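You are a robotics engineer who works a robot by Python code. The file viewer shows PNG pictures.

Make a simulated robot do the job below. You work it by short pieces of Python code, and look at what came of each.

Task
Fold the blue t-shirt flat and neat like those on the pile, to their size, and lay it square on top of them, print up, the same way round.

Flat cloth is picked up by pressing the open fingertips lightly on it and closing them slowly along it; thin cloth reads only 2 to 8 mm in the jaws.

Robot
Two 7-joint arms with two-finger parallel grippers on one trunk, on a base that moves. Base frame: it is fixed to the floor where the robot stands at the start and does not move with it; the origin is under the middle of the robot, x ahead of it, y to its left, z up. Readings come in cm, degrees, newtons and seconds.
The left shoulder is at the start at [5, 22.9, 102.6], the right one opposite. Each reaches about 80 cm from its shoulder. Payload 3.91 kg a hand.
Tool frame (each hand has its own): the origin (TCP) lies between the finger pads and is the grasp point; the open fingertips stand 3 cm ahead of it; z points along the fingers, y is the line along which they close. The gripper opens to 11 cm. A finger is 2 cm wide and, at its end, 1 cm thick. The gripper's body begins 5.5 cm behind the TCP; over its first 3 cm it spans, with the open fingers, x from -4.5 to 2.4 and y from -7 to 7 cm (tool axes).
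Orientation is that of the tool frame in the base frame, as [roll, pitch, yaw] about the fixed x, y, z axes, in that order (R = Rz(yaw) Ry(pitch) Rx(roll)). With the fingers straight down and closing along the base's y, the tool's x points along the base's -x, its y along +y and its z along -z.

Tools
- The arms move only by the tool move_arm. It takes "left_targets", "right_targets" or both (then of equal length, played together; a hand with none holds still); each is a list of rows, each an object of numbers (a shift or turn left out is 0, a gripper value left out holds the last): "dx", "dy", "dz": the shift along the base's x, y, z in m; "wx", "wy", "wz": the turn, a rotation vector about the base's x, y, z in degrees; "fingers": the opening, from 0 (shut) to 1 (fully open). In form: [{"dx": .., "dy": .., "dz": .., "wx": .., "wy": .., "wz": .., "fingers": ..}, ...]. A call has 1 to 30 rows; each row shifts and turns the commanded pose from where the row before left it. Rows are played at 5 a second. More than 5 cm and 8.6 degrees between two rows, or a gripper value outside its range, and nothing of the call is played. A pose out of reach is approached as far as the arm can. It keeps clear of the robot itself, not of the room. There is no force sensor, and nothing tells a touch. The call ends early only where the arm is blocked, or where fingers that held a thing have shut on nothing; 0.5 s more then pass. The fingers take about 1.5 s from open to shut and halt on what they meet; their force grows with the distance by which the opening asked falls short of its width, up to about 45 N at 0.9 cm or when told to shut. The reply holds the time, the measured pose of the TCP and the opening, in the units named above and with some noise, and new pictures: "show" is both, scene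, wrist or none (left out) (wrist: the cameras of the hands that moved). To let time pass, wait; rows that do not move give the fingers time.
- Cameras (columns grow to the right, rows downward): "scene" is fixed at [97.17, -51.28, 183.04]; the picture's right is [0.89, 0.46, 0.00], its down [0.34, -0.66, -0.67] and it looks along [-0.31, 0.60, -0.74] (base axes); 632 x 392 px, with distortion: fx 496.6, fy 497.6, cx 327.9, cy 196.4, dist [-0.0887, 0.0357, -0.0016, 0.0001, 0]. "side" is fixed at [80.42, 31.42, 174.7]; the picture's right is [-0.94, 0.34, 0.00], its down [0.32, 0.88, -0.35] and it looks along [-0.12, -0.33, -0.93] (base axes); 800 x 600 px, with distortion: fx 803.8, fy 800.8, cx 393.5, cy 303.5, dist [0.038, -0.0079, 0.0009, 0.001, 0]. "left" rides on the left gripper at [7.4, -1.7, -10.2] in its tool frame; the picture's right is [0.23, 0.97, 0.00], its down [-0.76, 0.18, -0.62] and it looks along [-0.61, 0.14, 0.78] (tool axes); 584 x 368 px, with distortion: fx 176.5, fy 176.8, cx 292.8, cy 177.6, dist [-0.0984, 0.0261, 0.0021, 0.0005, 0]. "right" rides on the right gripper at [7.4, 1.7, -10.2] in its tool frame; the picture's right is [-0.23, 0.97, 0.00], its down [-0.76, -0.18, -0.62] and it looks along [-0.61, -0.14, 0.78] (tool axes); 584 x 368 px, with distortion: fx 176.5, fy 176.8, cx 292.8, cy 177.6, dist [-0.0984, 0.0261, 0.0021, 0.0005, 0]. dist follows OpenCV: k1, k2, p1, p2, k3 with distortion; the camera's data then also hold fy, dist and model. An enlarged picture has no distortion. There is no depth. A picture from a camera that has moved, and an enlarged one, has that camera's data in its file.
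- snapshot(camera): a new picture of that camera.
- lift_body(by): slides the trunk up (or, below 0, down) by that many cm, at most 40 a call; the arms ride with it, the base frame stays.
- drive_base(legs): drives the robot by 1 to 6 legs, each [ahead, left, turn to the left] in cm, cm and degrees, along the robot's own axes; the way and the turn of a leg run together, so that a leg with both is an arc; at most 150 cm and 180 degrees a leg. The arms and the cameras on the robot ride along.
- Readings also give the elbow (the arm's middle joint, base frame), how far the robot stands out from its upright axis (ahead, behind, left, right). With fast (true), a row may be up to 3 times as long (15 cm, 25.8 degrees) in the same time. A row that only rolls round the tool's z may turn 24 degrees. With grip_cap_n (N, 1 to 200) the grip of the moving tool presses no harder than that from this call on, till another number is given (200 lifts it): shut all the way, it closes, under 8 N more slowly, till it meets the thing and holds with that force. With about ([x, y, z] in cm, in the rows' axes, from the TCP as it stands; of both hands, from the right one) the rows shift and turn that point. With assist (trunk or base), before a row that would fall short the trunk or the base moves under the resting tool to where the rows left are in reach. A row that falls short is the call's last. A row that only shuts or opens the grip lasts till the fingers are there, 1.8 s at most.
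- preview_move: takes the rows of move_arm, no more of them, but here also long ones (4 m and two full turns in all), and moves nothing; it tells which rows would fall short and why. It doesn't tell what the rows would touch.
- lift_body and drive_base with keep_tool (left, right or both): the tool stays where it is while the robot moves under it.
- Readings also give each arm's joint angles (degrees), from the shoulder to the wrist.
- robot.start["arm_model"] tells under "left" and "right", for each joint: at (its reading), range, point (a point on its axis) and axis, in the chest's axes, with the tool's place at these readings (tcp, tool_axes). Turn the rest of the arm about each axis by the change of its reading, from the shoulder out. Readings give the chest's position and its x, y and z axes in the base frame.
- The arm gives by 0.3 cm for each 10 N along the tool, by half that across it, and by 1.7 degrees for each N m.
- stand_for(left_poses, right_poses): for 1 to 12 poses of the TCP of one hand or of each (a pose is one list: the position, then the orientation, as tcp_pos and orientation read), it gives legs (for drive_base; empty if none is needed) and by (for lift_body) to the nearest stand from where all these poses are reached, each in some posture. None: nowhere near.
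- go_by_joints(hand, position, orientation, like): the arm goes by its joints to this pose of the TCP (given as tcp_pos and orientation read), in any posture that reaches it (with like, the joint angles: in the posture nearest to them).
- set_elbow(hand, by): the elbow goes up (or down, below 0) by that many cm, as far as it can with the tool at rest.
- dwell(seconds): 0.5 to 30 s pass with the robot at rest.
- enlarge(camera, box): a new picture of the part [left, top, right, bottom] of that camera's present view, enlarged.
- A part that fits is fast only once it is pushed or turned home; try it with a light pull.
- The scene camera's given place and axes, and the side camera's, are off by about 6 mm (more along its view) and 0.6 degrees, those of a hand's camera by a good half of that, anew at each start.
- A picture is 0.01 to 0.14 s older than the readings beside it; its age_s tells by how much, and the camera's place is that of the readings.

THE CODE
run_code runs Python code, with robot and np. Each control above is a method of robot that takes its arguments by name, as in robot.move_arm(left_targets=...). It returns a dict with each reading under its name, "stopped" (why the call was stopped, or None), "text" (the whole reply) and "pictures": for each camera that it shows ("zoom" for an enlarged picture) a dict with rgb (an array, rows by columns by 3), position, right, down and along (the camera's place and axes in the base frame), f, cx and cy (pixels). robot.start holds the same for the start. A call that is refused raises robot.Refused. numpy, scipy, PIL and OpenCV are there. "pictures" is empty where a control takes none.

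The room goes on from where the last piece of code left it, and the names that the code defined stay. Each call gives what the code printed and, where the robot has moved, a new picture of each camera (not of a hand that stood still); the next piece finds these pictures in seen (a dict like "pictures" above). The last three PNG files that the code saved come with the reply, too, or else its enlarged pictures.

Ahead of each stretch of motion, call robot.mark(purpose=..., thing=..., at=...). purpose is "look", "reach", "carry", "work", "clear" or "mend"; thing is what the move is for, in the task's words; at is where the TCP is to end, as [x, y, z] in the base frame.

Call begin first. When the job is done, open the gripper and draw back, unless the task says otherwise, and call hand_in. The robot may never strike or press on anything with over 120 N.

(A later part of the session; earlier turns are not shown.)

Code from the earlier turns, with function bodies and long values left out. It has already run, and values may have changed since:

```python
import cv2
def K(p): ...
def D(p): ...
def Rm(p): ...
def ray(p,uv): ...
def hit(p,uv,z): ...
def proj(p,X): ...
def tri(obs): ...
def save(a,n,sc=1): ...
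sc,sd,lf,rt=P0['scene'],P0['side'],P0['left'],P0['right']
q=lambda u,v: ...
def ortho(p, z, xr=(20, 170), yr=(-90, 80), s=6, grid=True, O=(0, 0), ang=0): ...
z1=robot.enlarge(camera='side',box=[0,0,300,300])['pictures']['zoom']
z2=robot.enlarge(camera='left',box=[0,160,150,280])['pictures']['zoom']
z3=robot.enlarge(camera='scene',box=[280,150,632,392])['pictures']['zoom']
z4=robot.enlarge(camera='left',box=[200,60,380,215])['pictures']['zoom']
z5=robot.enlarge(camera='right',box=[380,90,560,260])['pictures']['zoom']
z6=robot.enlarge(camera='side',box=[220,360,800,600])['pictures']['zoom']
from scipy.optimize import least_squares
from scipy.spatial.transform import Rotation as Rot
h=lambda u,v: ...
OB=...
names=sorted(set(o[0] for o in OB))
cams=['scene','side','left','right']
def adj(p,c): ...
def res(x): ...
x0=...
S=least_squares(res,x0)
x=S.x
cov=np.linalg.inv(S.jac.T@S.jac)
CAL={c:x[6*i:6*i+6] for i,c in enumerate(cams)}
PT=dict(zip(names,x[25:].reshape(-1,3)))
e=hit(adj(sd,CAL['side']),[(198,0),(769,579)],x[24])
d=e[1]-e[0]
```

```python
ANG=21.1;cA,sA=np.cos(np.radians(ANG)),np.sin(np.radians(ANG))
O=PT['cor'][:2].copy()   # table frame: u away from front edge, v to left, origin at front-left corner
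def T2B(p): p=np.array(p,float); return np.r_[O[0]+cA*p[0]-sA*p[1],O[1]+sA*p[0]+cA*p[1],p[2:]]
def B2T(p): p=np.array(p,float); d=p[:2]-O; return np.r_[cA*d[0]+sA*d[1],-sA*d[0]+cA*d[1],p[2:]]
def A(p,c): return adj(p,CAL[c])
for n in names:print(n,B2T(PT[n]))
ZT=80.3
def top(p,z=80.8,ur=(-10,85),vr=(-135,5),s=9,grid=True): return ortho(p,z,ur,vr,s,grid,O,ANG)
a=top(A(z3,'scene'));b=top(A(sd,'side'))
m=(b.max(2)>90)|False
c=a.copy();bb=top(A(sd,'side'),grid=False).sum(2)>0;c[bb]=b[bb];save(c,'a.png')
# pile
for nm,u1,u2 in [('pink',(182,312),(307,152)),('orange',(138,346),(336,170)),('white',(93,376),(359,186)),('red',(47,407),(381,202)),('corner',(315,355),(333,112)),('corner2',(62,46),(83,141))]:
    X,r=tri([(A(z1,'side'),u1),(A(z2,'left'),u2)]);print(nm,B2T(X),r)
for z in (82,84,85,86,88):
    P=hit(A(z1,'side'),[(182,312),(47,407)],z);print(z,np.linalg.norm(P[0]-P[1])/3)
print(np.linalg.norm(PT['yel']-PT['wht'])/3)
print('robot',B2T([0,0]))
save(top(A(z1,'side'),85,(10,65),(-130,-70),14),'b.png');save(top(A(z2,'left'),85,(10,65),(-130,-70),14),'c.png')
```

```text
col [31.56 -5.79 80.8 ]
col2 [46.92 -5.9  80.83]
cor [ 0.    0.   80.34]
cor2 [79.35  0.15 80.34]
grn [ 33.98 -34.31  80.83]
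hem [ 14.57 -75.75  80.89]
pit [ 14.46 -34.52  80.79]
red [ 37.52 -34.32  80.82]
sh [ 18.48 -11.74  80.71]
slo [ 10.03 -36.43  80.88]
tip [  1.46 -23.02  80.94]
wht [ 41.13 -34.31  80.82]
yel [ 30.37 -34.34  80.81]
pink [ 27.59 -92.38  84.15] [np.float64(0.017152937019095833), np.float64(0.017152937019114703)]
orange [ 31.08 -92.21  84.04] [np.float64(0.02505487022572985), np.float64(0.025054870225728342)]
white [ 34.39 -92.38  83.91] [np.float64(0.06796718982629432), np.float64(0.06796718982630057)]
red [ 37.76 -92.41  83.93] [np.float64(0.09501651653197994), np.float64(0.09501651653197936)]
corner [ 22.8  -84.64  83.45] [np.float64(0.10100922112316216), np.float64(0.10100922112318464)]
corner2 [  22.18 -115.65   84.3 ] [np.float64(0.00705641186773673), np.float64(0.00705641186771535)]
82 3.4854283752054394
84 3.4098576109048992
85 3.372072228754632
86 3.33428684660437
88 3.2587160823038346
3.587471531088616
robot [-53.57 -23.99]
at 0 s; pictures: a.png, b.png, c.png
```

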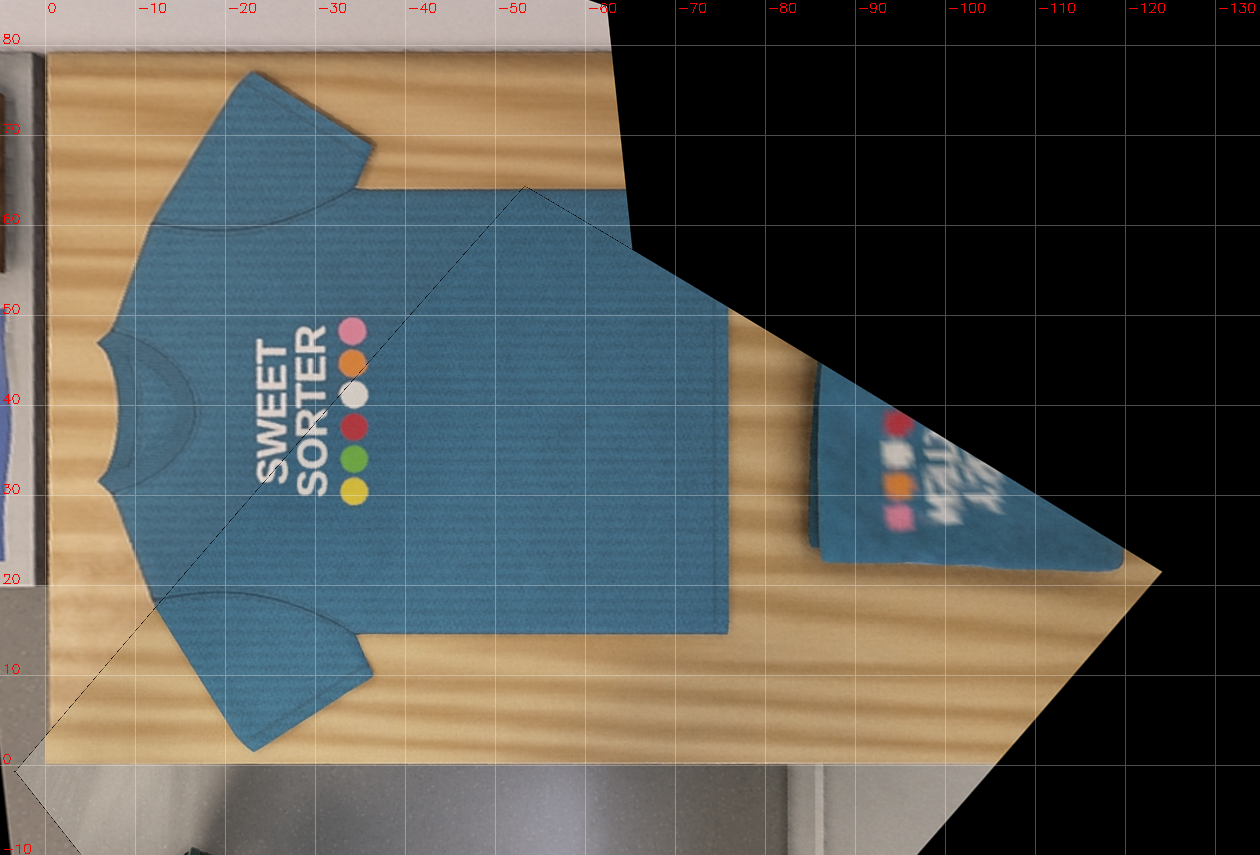

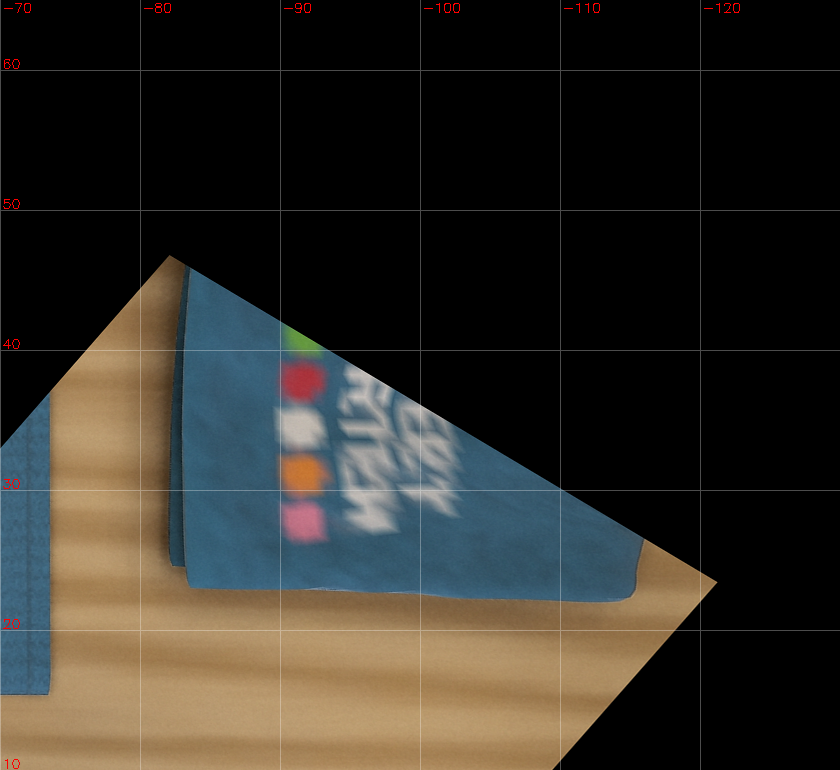

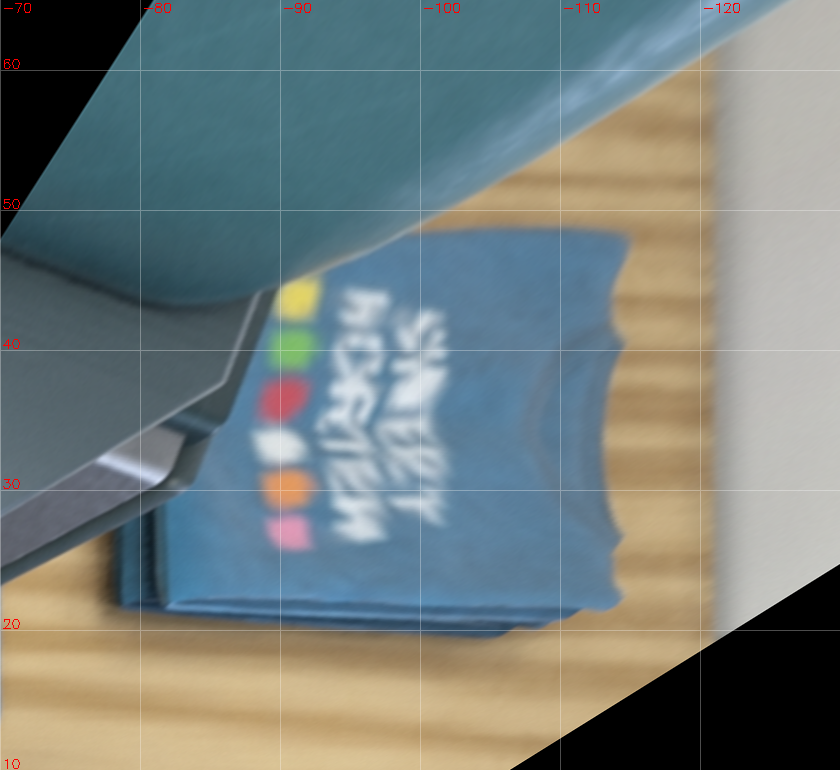

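```python
a=robot.enlarge(camera='right',box=[400,100,470,150])['pictures']['zoom']
b=robot.enlarge(camera='scene',box=[490,190,600,295])['pictures']['zoom']
c=robot.enlarge(camera='right',box=[455,150,535,220])['pictures']['zoom']
save(a['rgb'],'a.png',2);save(b['rgb'],'b.png',2);save(c['rgb'],'c.png',2)
```

```text
at 0 s; pictures: a.png, b.png, c.png
```

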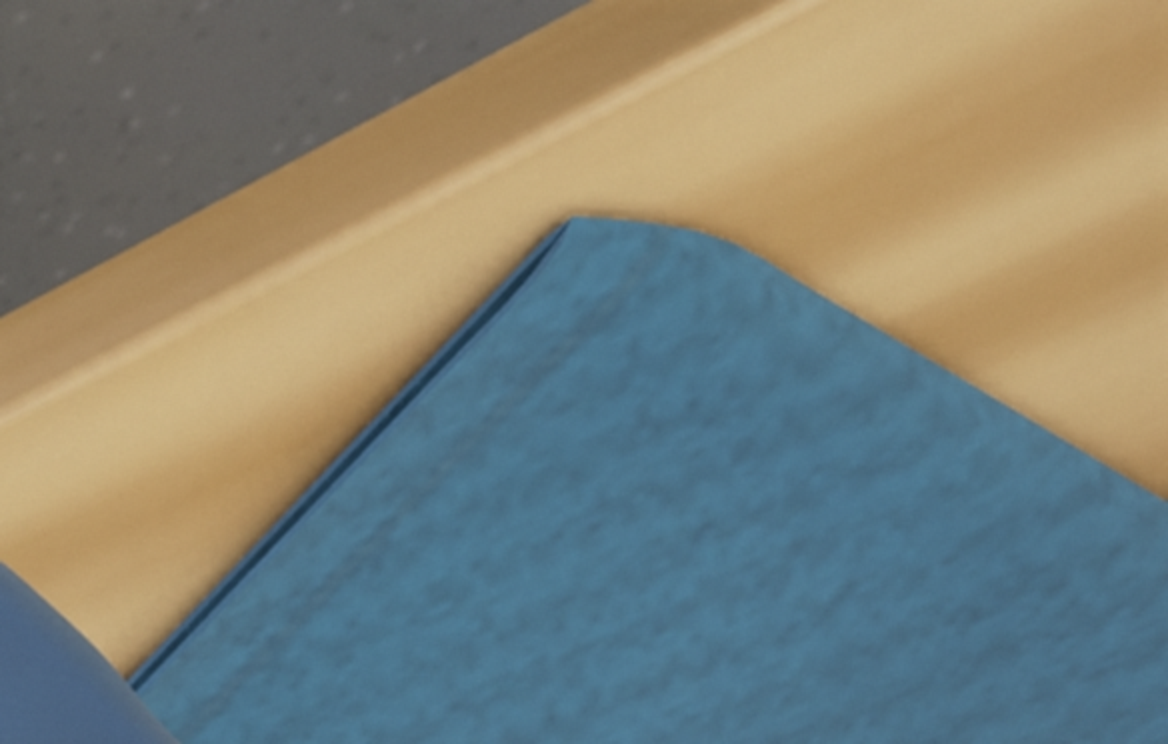

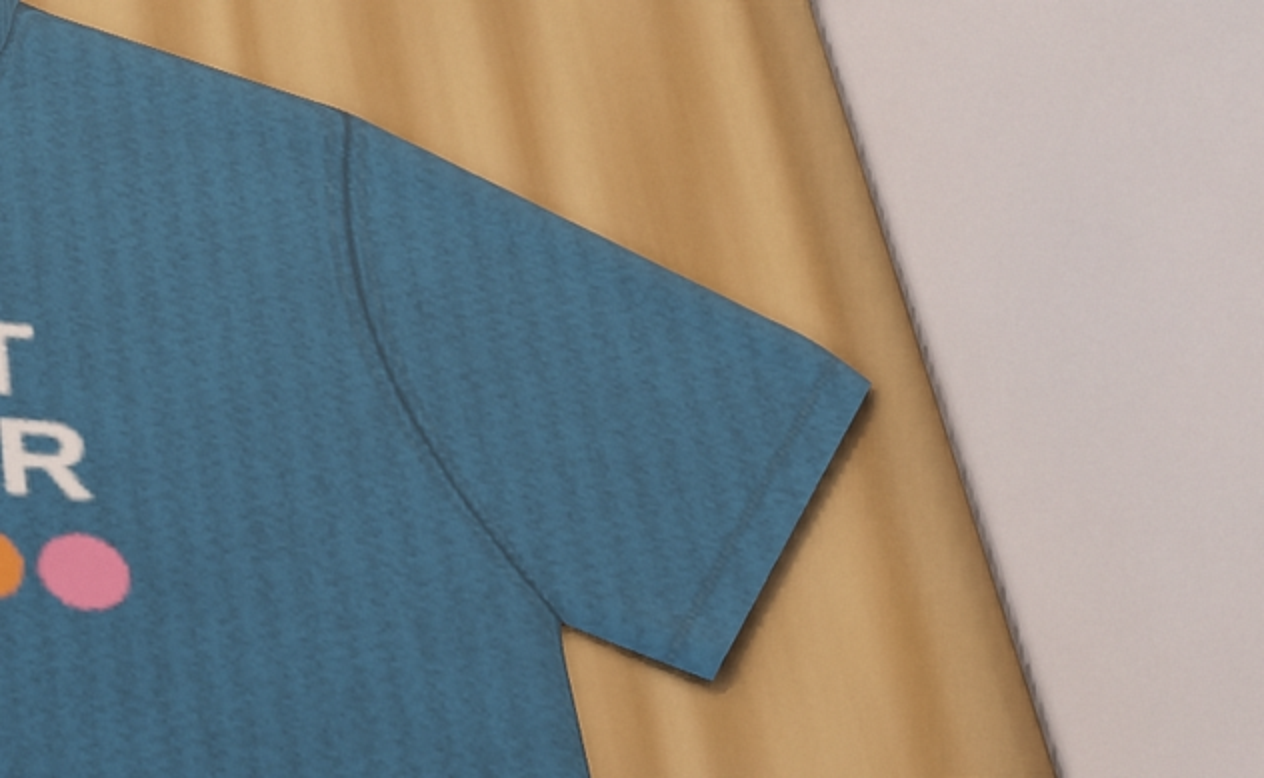

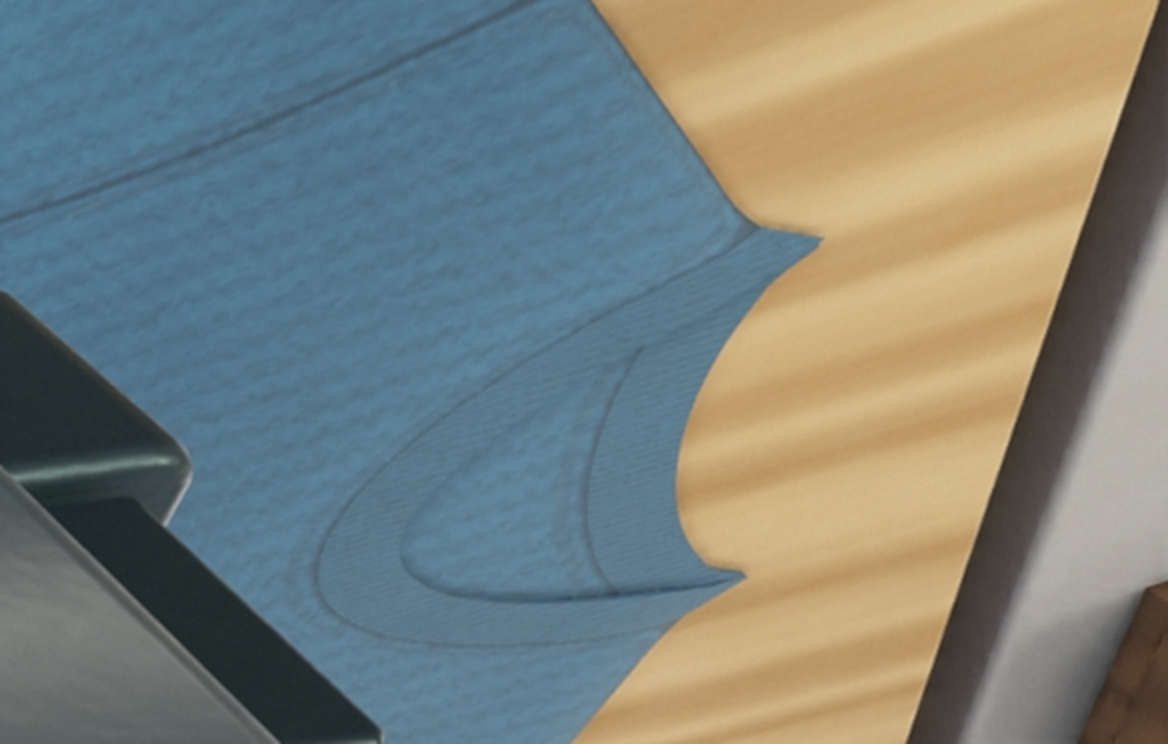

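```python
for uv in [(300,100),(435,3)]: print('wall foot',B2T(hit(A(sd,'side'),[uv],0)[0]))
print('wall on table',[B2T(p) for p in hit(A(z2,'left'),[(10,138),(335,308)],80.3)])
a=robot.enlarge(camera='scene',box=[0,60,260,392])['pictures']['zoom']
im=cv2.resize(a['rgb'],None,fx=2.5,fy=2.5,interpolation=cv2.INTER_CUBIC);aa=A(a,'scene')
for z in (60,70,80,90,100,110):
    pts=(proj(aa,[[x_,0,z] for x_ in range(0,31,5)])+.5)*2.5
    for p in pts: cv2.circle(im,tuple(int(t) for t in p),3,(255,255,0),-1)
    cv2.putText(im,str(z),tuple(int(t)+4 for t in pts[-1]),0,.5,(255,0,0),1)
save(im,'a.png')
b=top(A(z2,'left'),84,(10,65),(-135,-70),14);c=top(A(z1,'side'),84,(10,65),(-135,-70),14)
save(b,'b.png');save(c,'c.png')
print('knee',tri([(A(sc,'scene'),q(530,660)),(A(sd,'side'),(712,375))]))
```

```text
wall foot [ -29.15 -132.93    0.  ]
wall foot [ -75.92 -133.07    0.  ]
wall on table [array([  23.41, -134.81,   80.3 ]), array([  69.39, -135.62,   80.3 ])]
knee (array([21.19, 14.88, 47.89]), [np.float64(0.5203628630907188), np.float64(0.520362863090745)])
at 0 s; pictures: a.png, b.png, c.png
```

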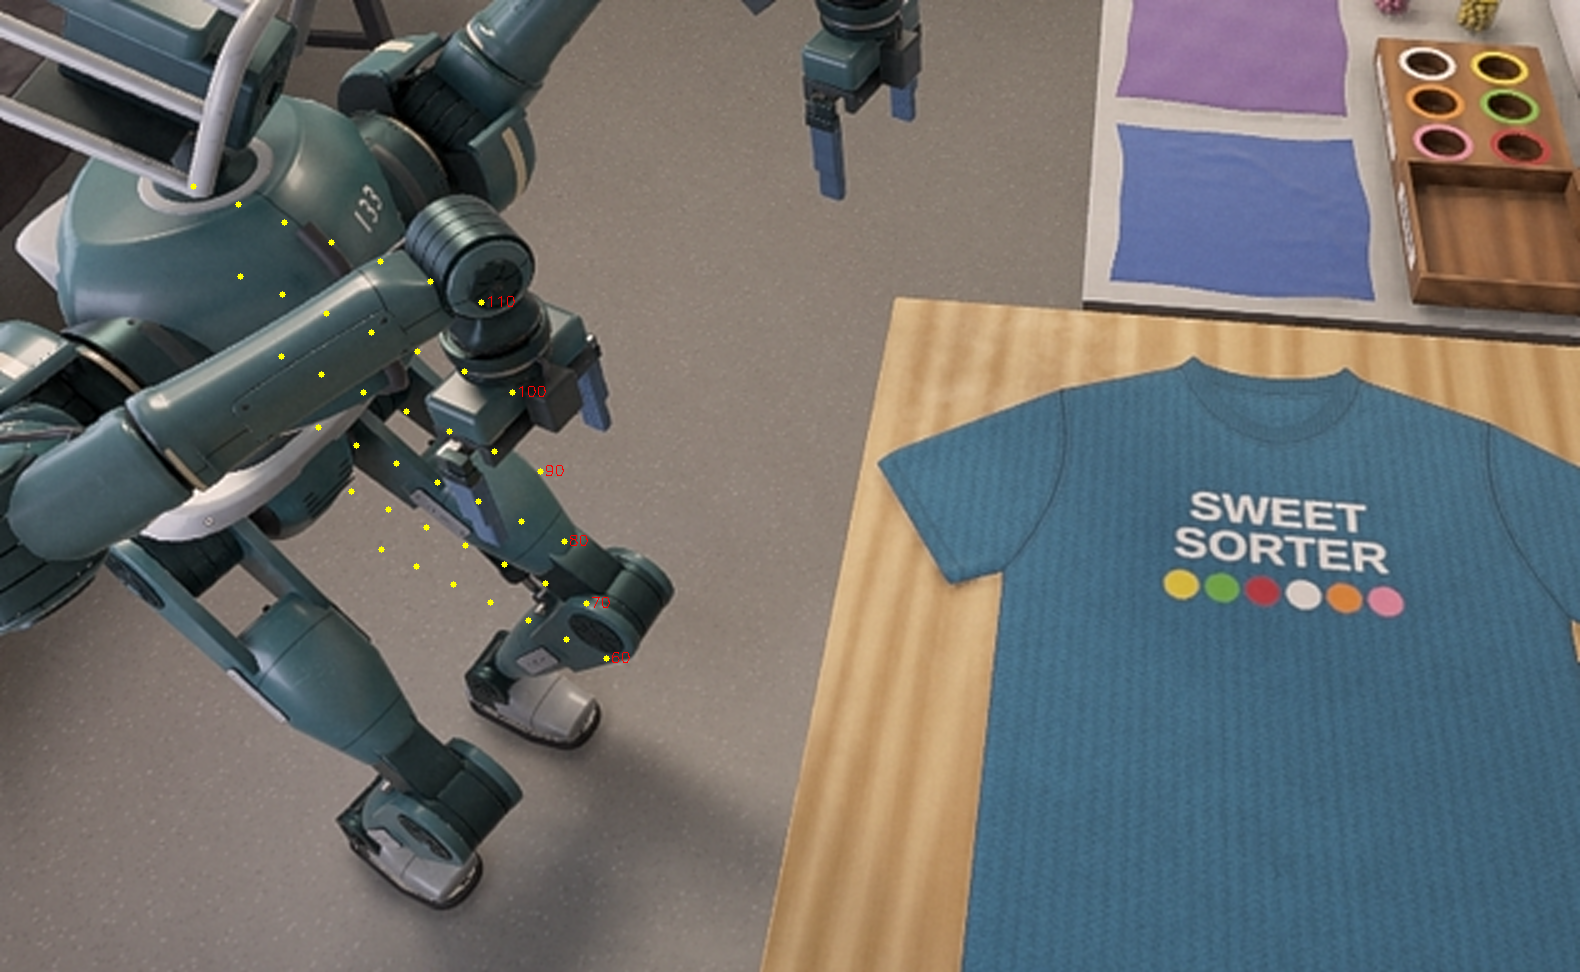

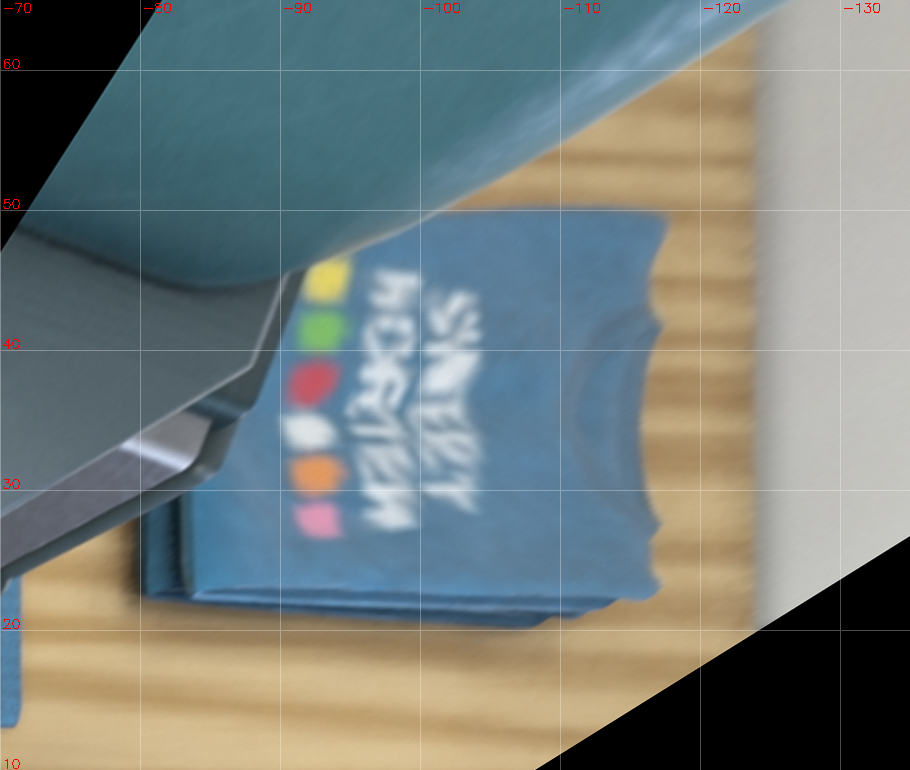

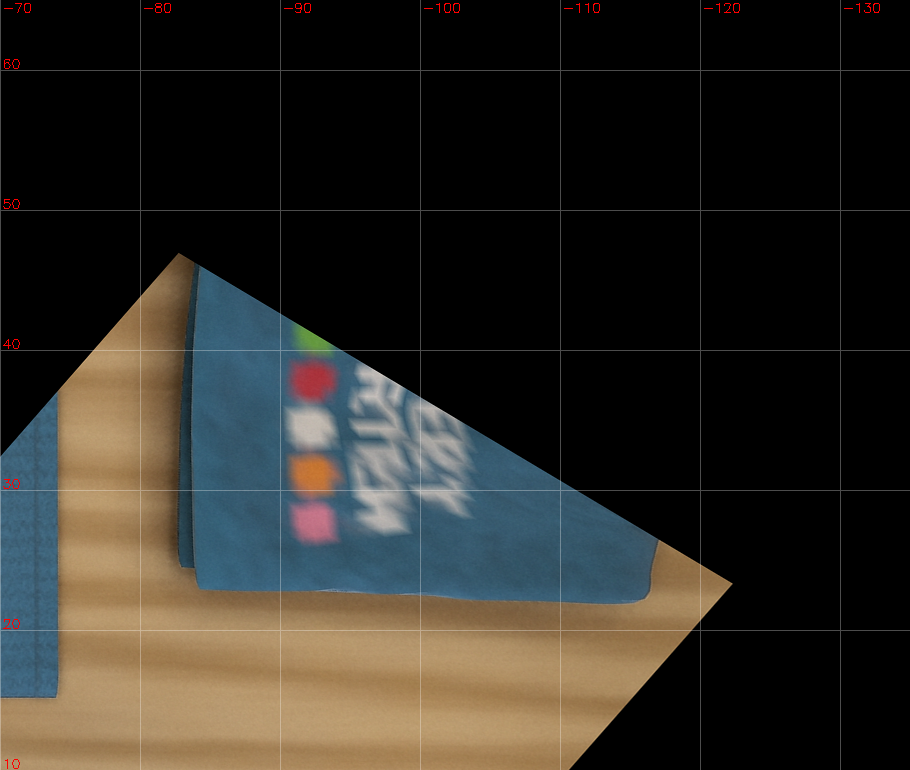

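```python
AM=robot.start['arm_model']
def fk(h,qd):
    m=AM[h];R=np.eye(3);t=np.zeros(3);pts=[]
    for i in range(7):
        p=np.array(m['point'][i]);a=np.array(m['axis'][i]);pts.append(R@p+t)
        Ri=Rot.from_rotvec(a/np.linalg.norm(a)*np.radians(qd[i]-m['at'][i])).as_matrix()
        t=R@(p-Ri@p)+t;R=R@Ri
    return R@np.array(m['tcp'])+t,R@np.array(m['tool_axes']).T,np.array(pts)
RD=np.diag([-1.,1,-1])
def Rz(a):return Rot.from_euler('z',a,degrees=True).as_matrix()
def Ry(a):return Rot.from_euler('y',a,degrees=True).as_matrix()
def Rx(a):return Rot.from_euler('x',a,degrees=True).as_matrix()
def ori(yaw=0,tu=0,tv=0): # tool orientation in table frame; tu: fingers lean to +u, tv: fingers lean to +v
    return Rx(tv)@Ry(-tu)@Rz(yaw)@RD
def Rof(e):return Rot.from_euler('xyz',e,degrees=True).as_matrix()
ST=dict(robot.start)
def hyp_rows(h,wps,stand,state=None):
    # wps: (fingertip pos in table frame,R in table frame); stand=(u,v,heading,chest z). rows as for the robot as it now stands
    s=state or ST; p=np.array(s[h+'_tcp_pos']);R=Rof(s[h+'_orientation']);rows=[]
    Rn=np.array(s['chest axes']).T;cn=np.array(s['chest position'])
    for w in wps:
        P,Q=w[:2];st=w[2] if len(w)>2 else stand
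        M=Rn@Rz(-st[2]);P2=cn+M@(np.array(P)-3*Q[:,2]-[st[0],st[1],st[3]]);Q2=M@Q
        d=(P2-p)/100;wv=Rot.from_matrix(Q2@R.T).as_rotvec(degrees=True)
        rows.append(dict(dx=d[0],dy=d[1],dz=d[2],wx=wv[0],wy=wv[1],wz=wv[2]));p,R=P2,Q2
    return rows
S1=(-32,-43,0,122.6);S2=(-18,-43,0,122.6)
def seq(v,yaw): return [([25.1,v,92],ori(yaw)),([25.1,v,80.3],ori(yaw)),([27,v,100],ori(yaw)),([20,v,122],ori(yaw,10)),([8,v,134],ori(yaw,15)),([-4,v,134],ori(yaw,15)),([-4,v,128],ori(yaw,15)),([26,v,104],ori(yaw,10)),([40,v,104],ori(yaw,10),S2),([47.3,v,82],ori(yaw,10),S2)]
L=seq(-12.2,90)+[([30,-20,92],ori(90),S2),([6,-24,80.3],ori(90),S2),([22,-24,98],ori(90),S2),([40,-24,82],ori(90),S2)]
R_=seq(-73.6,-90)+[([30,-73,92],ori(-90),S2),([14,-73,80.3],ori(-90),S2),([22,-73,90],ori(-90),S2),([32,-73,82],ori(-90),S2)]
r=robot.preview_move(left_targets=hyp_rows('left',L,S1),right_targets=hyp_rows('right',R_,S1));print(r['text']);print(r.keys())
```

```text
every row is in reach
dict_keys(['stopped', 'text', 'every row is in reach', 'pictures'])
at 0 s; pictures: scene, side
```

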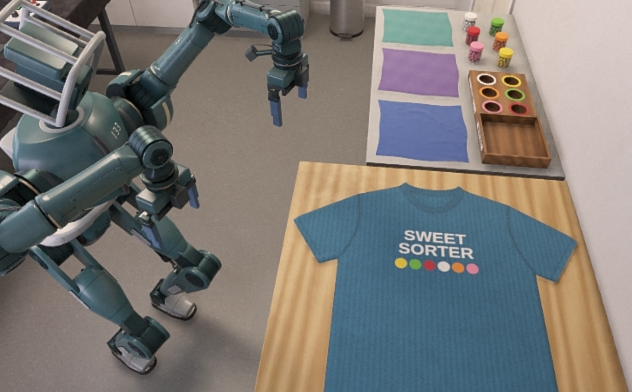

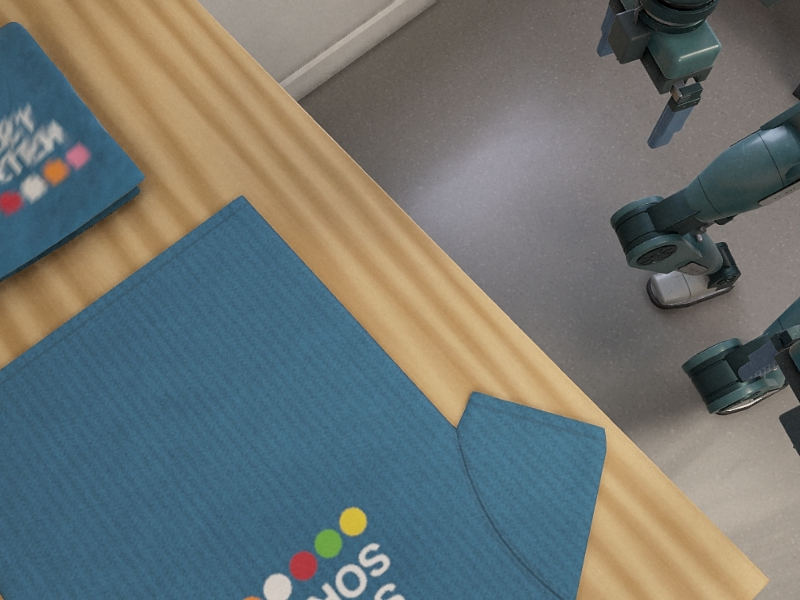

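```python
def upd(r):
    for k,v in r.items():
        if k!='pictures': ST[k]=v
    return r
def stand_now():
    c=B2T(ST['chest position']);ax=np.array(ST['chest axes'])[0];return (c[0],c[1],ST['robot x, y, heading'][2]-ANG,c[2])
def leg_to(u,v,hd):
    c=np.array(ST['chest position'][:2]);h0=ST['robot x, y, heading'][2];th=np.radians(hd+ANG-h0)
    d=Rz(-h0)[:2,:2]@(T2B([u,v])[:2]-c)
    V=np.eye(2) if abs(th)<1e-4 else np.array([[np.sin(th),-(1-np.cos(th))],[1-np.cos(th),np.sin(th)]])/th
    w=np.linalg.solve(V,d);return [float(w[0]),float(w[1]),float(np.degrees(th))]
def tip(h):
    R=Rz(-ANG)@Rof(ST[h+'_orientation']);return B2T(ST[h+'_tcp_pos'])+3*R[:,2],R
def rep():
    print('t',ST['time_s'],'stopped',ST['stopped'],'stand',np.array(stand_now()),ST['stands out'])
    for h in('left','right'):
        p,R=tip(h);print(h,'tip',p,'z',R[:,2],'y',R[:,1],'grip',ST[h+'_grip_width'],'q',ST[h+'_joint angles'],'elbow',B2T(ST[h+'_elbow']))
robot.mark(purpose='reach',thing='blue t-shirt',at=[float(t) for t in T2B([25.1,-12.2,83.3])])
upd(robot.lift_body(by=20))
lg=leg_to(-32,-43,0);print(lg)
r=upd(robot.drive_base(legs=[lg]));print(r['text']);rep()
```

```text
[24.80955926685778, -14.829349574766477, 21.1]
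time_s: 5.4
left_tcp_pos: [60.28, 34.44, 132.35]
left_orientation: [-179.9, 0.2, -159.4]
left_grip_width: 11.02
left_joint angles: [146.6, 37.2, -129.8, 72.9, 130.0, -103.1, 24.6]
left_elbow: [31.19, 34.91, 143.19]
right_tcp_pos: [67.93, -2.77, 126.12]
right_orientation: [179.9, -0.1, -159.5]
right_grip_width: 11.02
right_joint angles: [127.1, 25.4, -96.8, 92.2, -56.1, 98.1, -112.5]
right_elbow: [65.21, -32.21, 139.8]
trunk travel left (down, up): [-44.6, 5.7]
robot x, y, heading: [26.5, -10.06, 20.6]
stands out: [52.0, 30.0, 48.0, 41.0]
chest position: [26.72, -10.04, 122.55]
chest axes: [[0.9349, 0.3548, -0.0004], [-0.3548, 0.9349, 0.0001], [0.0004, 0.0, 1.0]]
t 5.4 stopped None stand [-32.25 -42.98  -0.5  122.55] [52.0, 30.0, 48.0, 41.0]
left tip [ 15.08 -13.57 129.35] z [ 0. -0. -1.] y [ 0.01  1.   -0.  ] grip 11.02 q [146.6, 37.2, -129.8, 72.9, 130.0, -103.1, 24.6] elbow [-11.9   -2.65 143.19]
right tip [  8.81 -51.03 123.12] z [-0.  0. -1.] y [0.01 1.   0.  ] grip 11.02 q [127.1, 25.4, -96.8, 92.2, -56.1, 98.1, -112.5] elbow [ -4.32 -77.52 139.8 ]
at 5 s; pictures: scene, right, left, side
```

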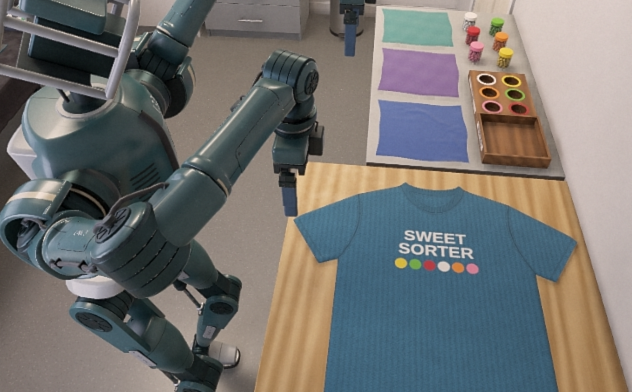

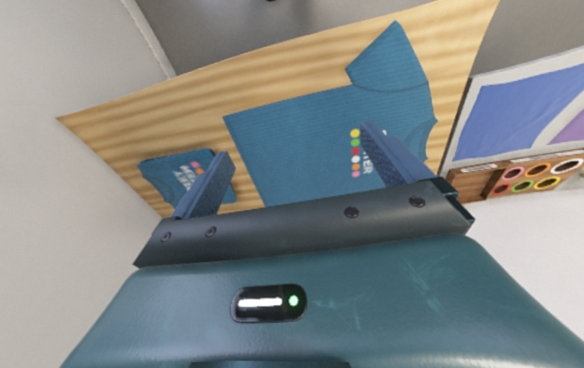

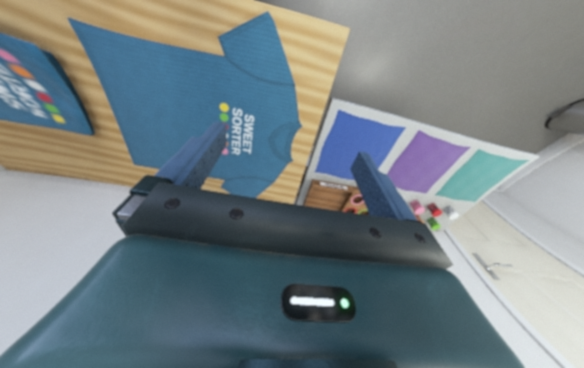

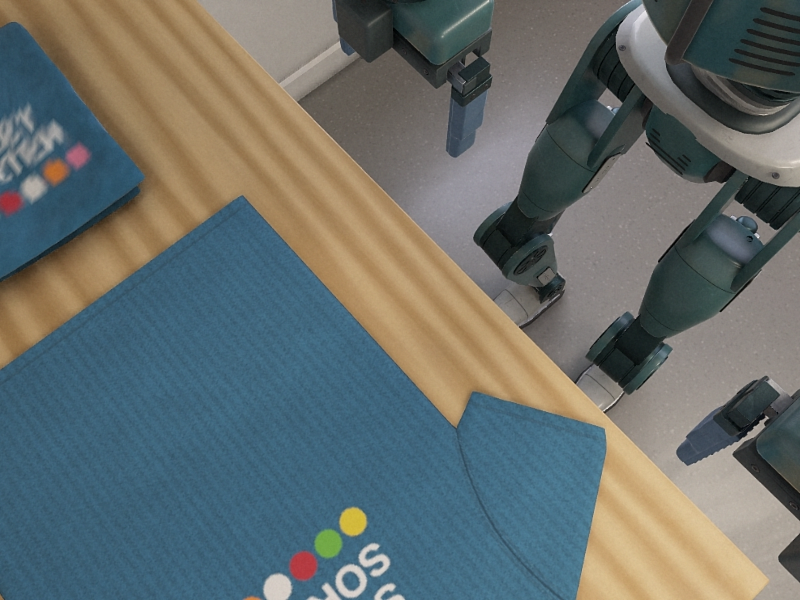

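```python
P1={k:v for k,v in seen.items()}
za=robot.enlarge(camera='right',box=[120,130,260,230])['pictures']['zoom']
zb=robot.enlarge(camera='left',box=[0,20,130,150])['pictures']['zoom']
save(np.hstack([top(za,84,(10,65),(-130,-70),12),top(zb,84,(10,65),(-130,-70),12)]),'a.png')
save(top(P1['left']),'b.png');save(top(P1['right']),'c.png')
```

```text
at 5 s; pictures: a.png, b.png, c.png
```

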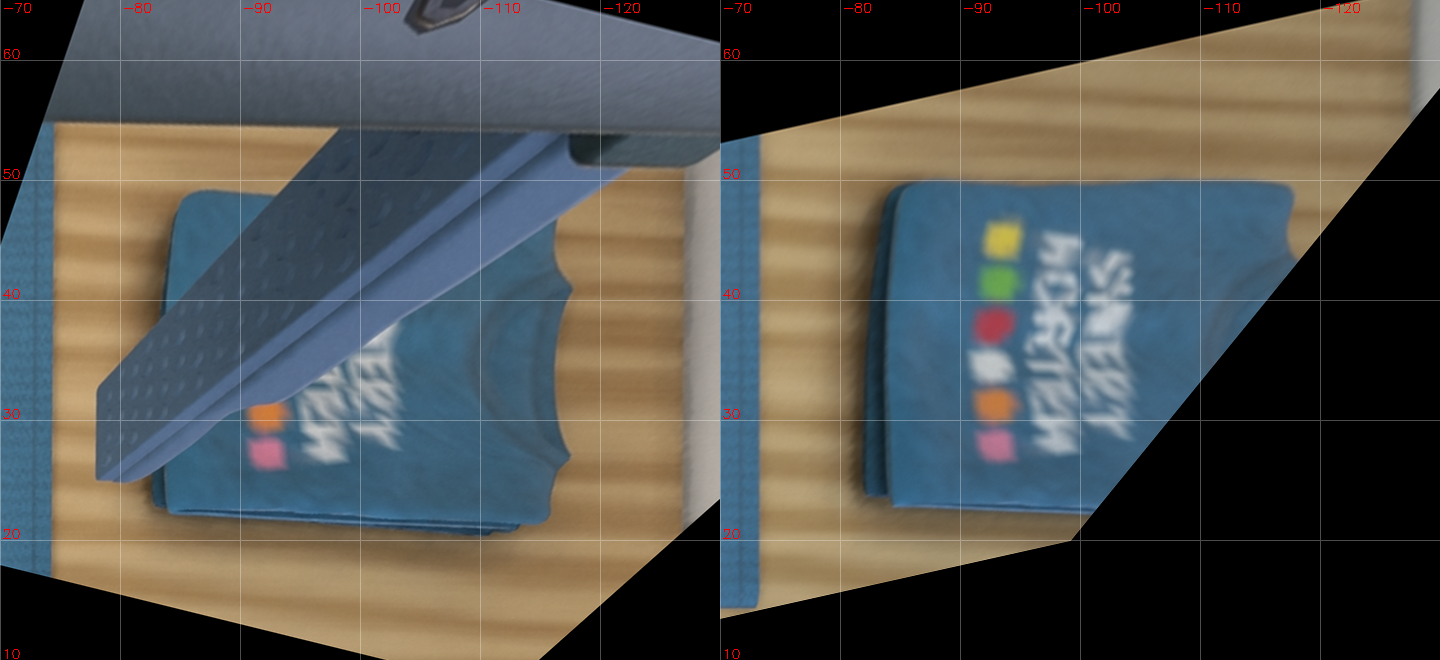

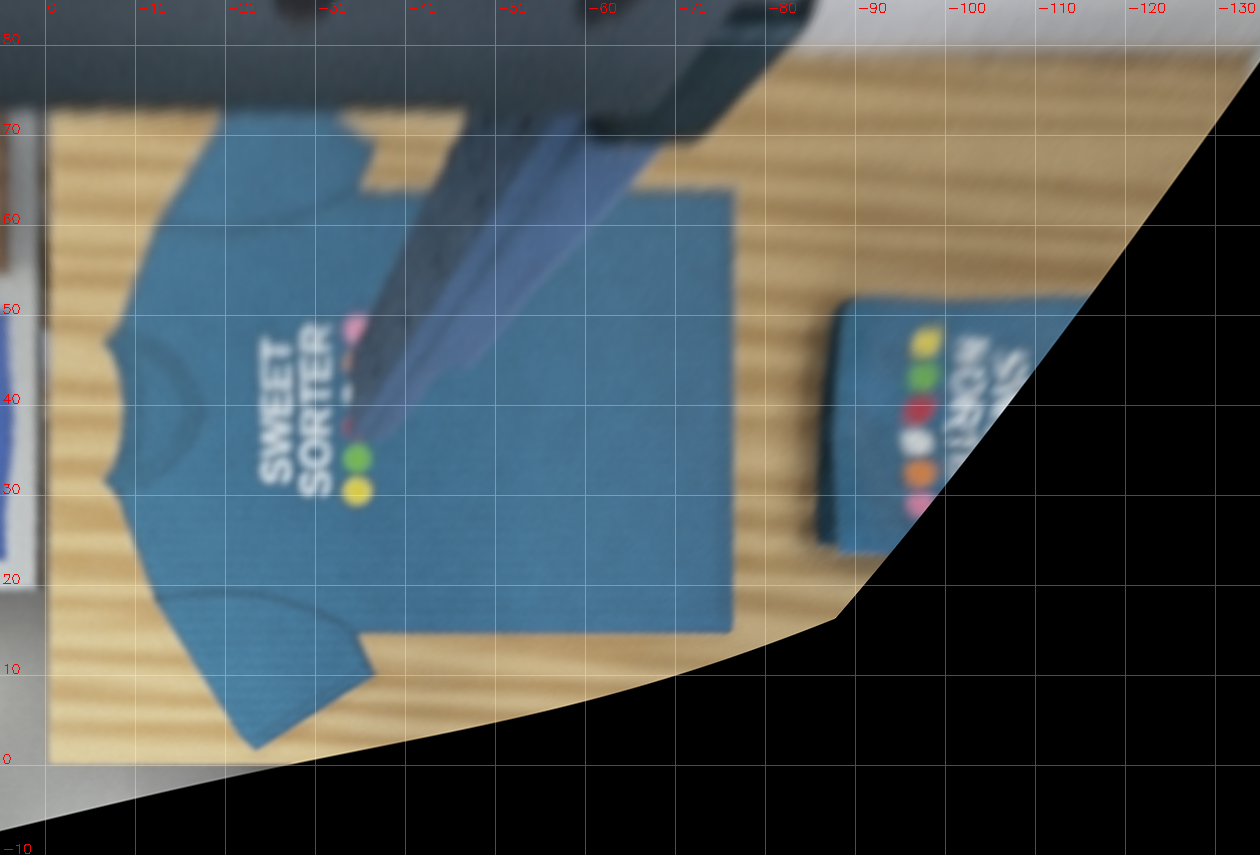

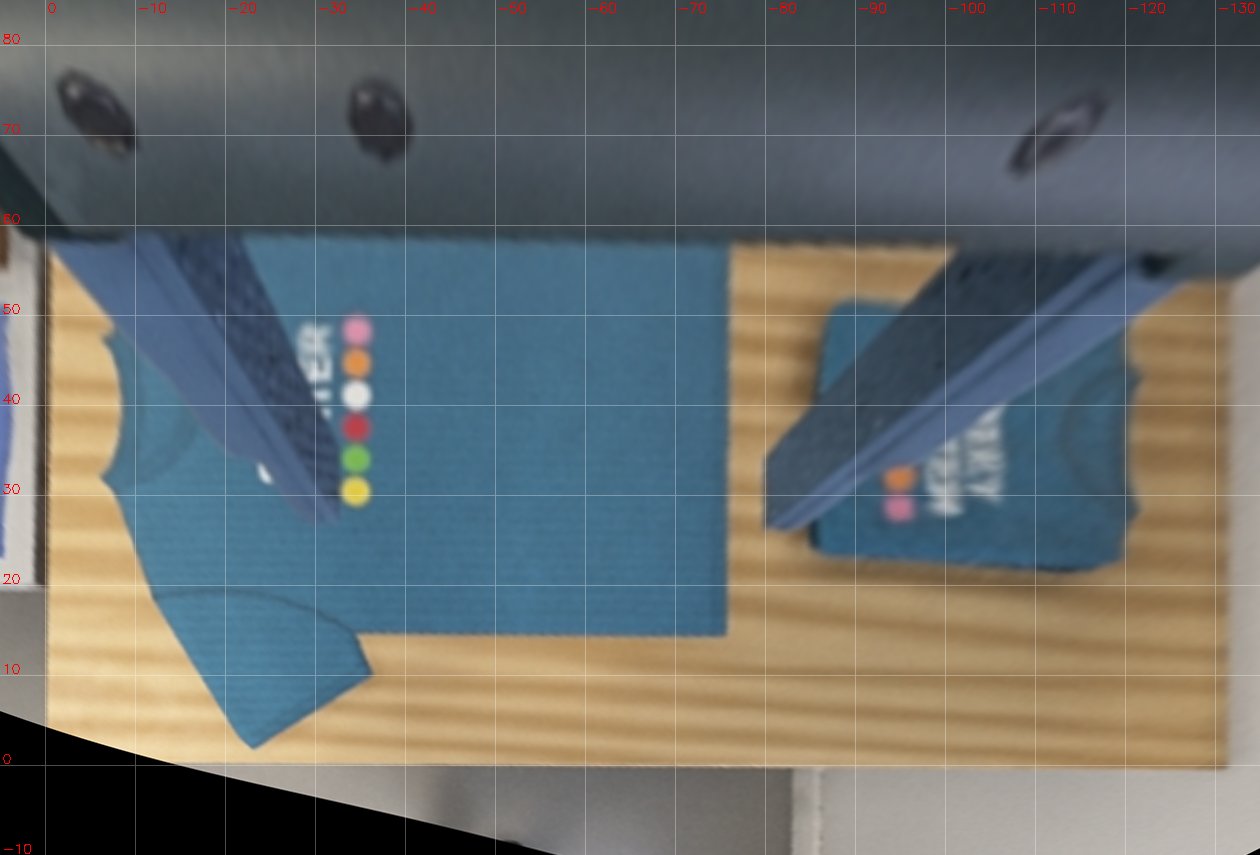

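```python
from scipy.interpolate import PchipInterpolator
from scipy.spatial.transform import Slerp
CMD={}
def sync(hs=('left','right')):
    for h in hs:
        p,R=tip(h);CMD[h]=[p,R,CMD[h][2] if h in CMD else 1.0]
sync()
def plan(W,step=3.5,rstep=7.0,n=None,ease=True):
    # W: {hand:[(tip,R or None,fingers or None),...]} equal lengths -> rows
    hs=list(W);m=len(W[hs[0]]);Ps={};Rs={};Fs={}
    for h in hs:
        P=[CMD[h][0]];R=[CMD[h][1]];F=[CMD[h][2]]
        for w in W[h]:
            P.append(np.array(w[0],float));R.append(R[-1] if len(w)<2 or w[1] is None else w[1]);F.append(F[-1] if len(w)<3 or w[2] is None else w[2])
        Ps[h]=np.array(P);Rs[h]=Rot.from_matrix(np.array(R));Fs[h]=np.array(F)
    seg=np.array([max(max(np.linalg.norm(Ps[h][i+1]-Ps[h][i])/step,np.degrees((Rs[h][i+1]*Rs[h][i].inv()).magnitude())/rstep,1e-3) for h in hs) for i in range(m)])
    s=np.r_[0,np.cumsum(seg)]
    N=n or int(np.ceil(s[-1]))+(2 if ease and s[-1]>2 else 0)
    w=np.ones(N)
    if ease and N>=5: w[0]=w[-1]=.35;w[1]=w[-2]=.75
    t=np.minimum(np.cumsum(w)/w.sum()*s[-1],s[-1]);out={};end={}
    for h in hs:
        pp=PchipInterpolator(s,Ps[h])(t);rr=Slerp(s,Rs[h])(t).as_matrix();ff=np.interp(t,s,Fs[h])
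        p,R=CMD[h][0]-3*CMD[h][1][:,2],CMD[h][1];rows=[];chg=np.ptp(Fs[h])>1e-6
        for a,b,f in zip(pp,rr,ff):
            c=a-3*b[:,2];d=Rz(ANG)@(c-p)/100;wv=Rz(ANG)@Rot.from_matrix(b@R.T).as_rotvec(degrees=True)
            row=dict(dx=float(d[0]),dy=float(d[1]),dz=float(d[2]),wx=float(wv[0]),wy=float(wv[1]),wz=float(wv[2]))
            if chg: row['fingers']=float(np.clip(f,0,1))
            rows.append(row);p,R=c,b
        out[h+'_targets']=rows;end[h]=[pp[-1],rr[-1],float(ff[-1])]
    return out,end
def prev(W,**k):
    o,e=plan(W,**k);print(len(list(o.values())[0]),'rows:',robot.preview_move(**o)['text'])
def go(W,step=3.5,rstep=7.0,n=None,ease=True,check=True,quiet=False,**kw):
    o,e=plan(W,step,rstep,n,ease);N=len(list(o.values())[0]);assert N<=30,N
    if check:
        t=robot.preview_move(**o)['text']
        if 'every row is in reach' not in t: raise Exception(t)
    r=upd(robot.move_arm(**o,**kw));CMD.update(e)
    if r['stopped']: print('STOPPED',r['text'])
    if not quiet: rep()
    for h in W: print(h,'err',tip(h)[0]-CMD[h][0])
    return r
def mark(p,t,pos): robot.mark(purpose=p,thing=t,at=[round(float(x),1) for x in T2B(np.array(pos)+[0,0,3])])
mark('reach','blue t-shirt',[25.1,-12.3,80.3])
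r=go({'left':[([24,-12.5,100],ori(75),.58),([25.1,-12.3,85],ori(90),.55)],'right':[([22,-70,100],ori(-75),.58),([25.1,-73.5,85],ori(-90),.55)]},step=4.2)
```

```text
t 9.3 stopped None stand [-32.26 -43.    -0.5  122.56] [63.0, 30.0, 46.0, 46.0]
left tip [ 25.12 -12.28  85.03] z [ 0.01 -0.   -1.  ] y [-1.    0.   -0.01] grip 6.16 q [89.0, 33.9, -123.0, 59.4, 107.8, -60.8, 111.5] elbow [ -0.37  -4.43 121.02]
right tip [ 25.02 -73.48  85.04] z [ 0.  0. -1.] y [1. 0. 0.] grip 6.12 q [88.1, 33.1, -121.3, 58.7, -73.1, 61.7, -68.6] elbow [ -0.66 -81.58 120.7 ]
left err [0.02 0.02 0.03]
right err [-0.08  0.02  0.04]
at 9 s; pictures: scene, right, left, side
```

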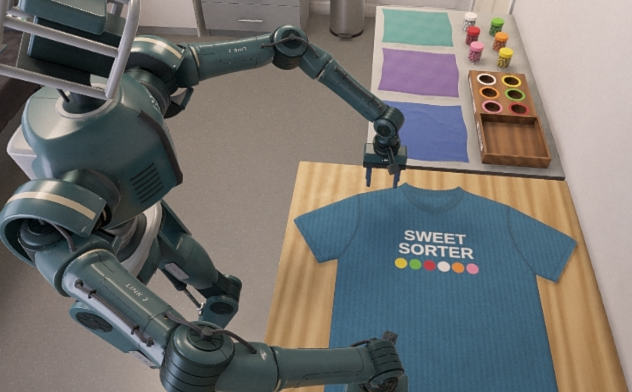

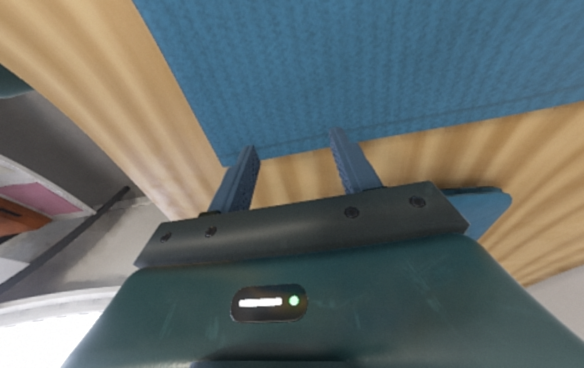

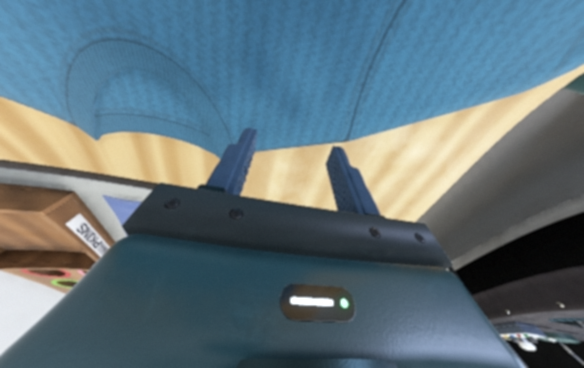

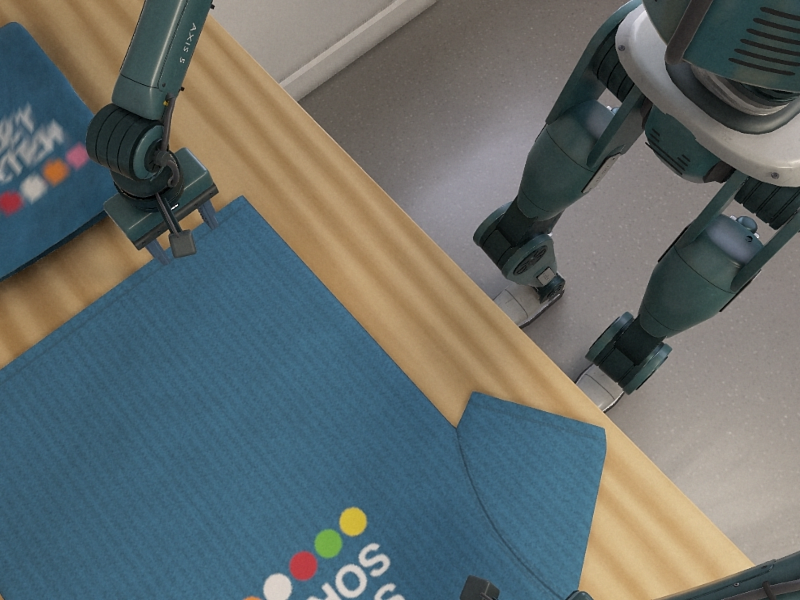

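```python
P2=dict(seen)
def foot(im,h,ur,vr,s,w=None):
    p,R=tip(h);w=w or ST[h+'_grip_width']
    for sg in(-1,1):
        c=[p+R[:,1]*sg*(w/2+a)+R[:,0]*b for a,b in((0,-1),(1,-1),(1,1),(0,1))]
        cv2.polylines(im,[np.array([[(vr[1]-q_[1])*s,(ur[1]-q_[0])*s] for q_ in c],np.int32)],True,(255,255,0),1)
    return im
ur,vr=(8,52),(-30,2);a=foot(top(P2['left'],80.7,ur,vr,20),'left',ur,vr,20)
vr=(-88,-56);b=foot(top(P2['right'],80.7,ur,vr,20),'right',ur,vr,20)
save(np.hstack([a,b]),'a.png')
```

```text
at 9 s; pictures: a.png
```

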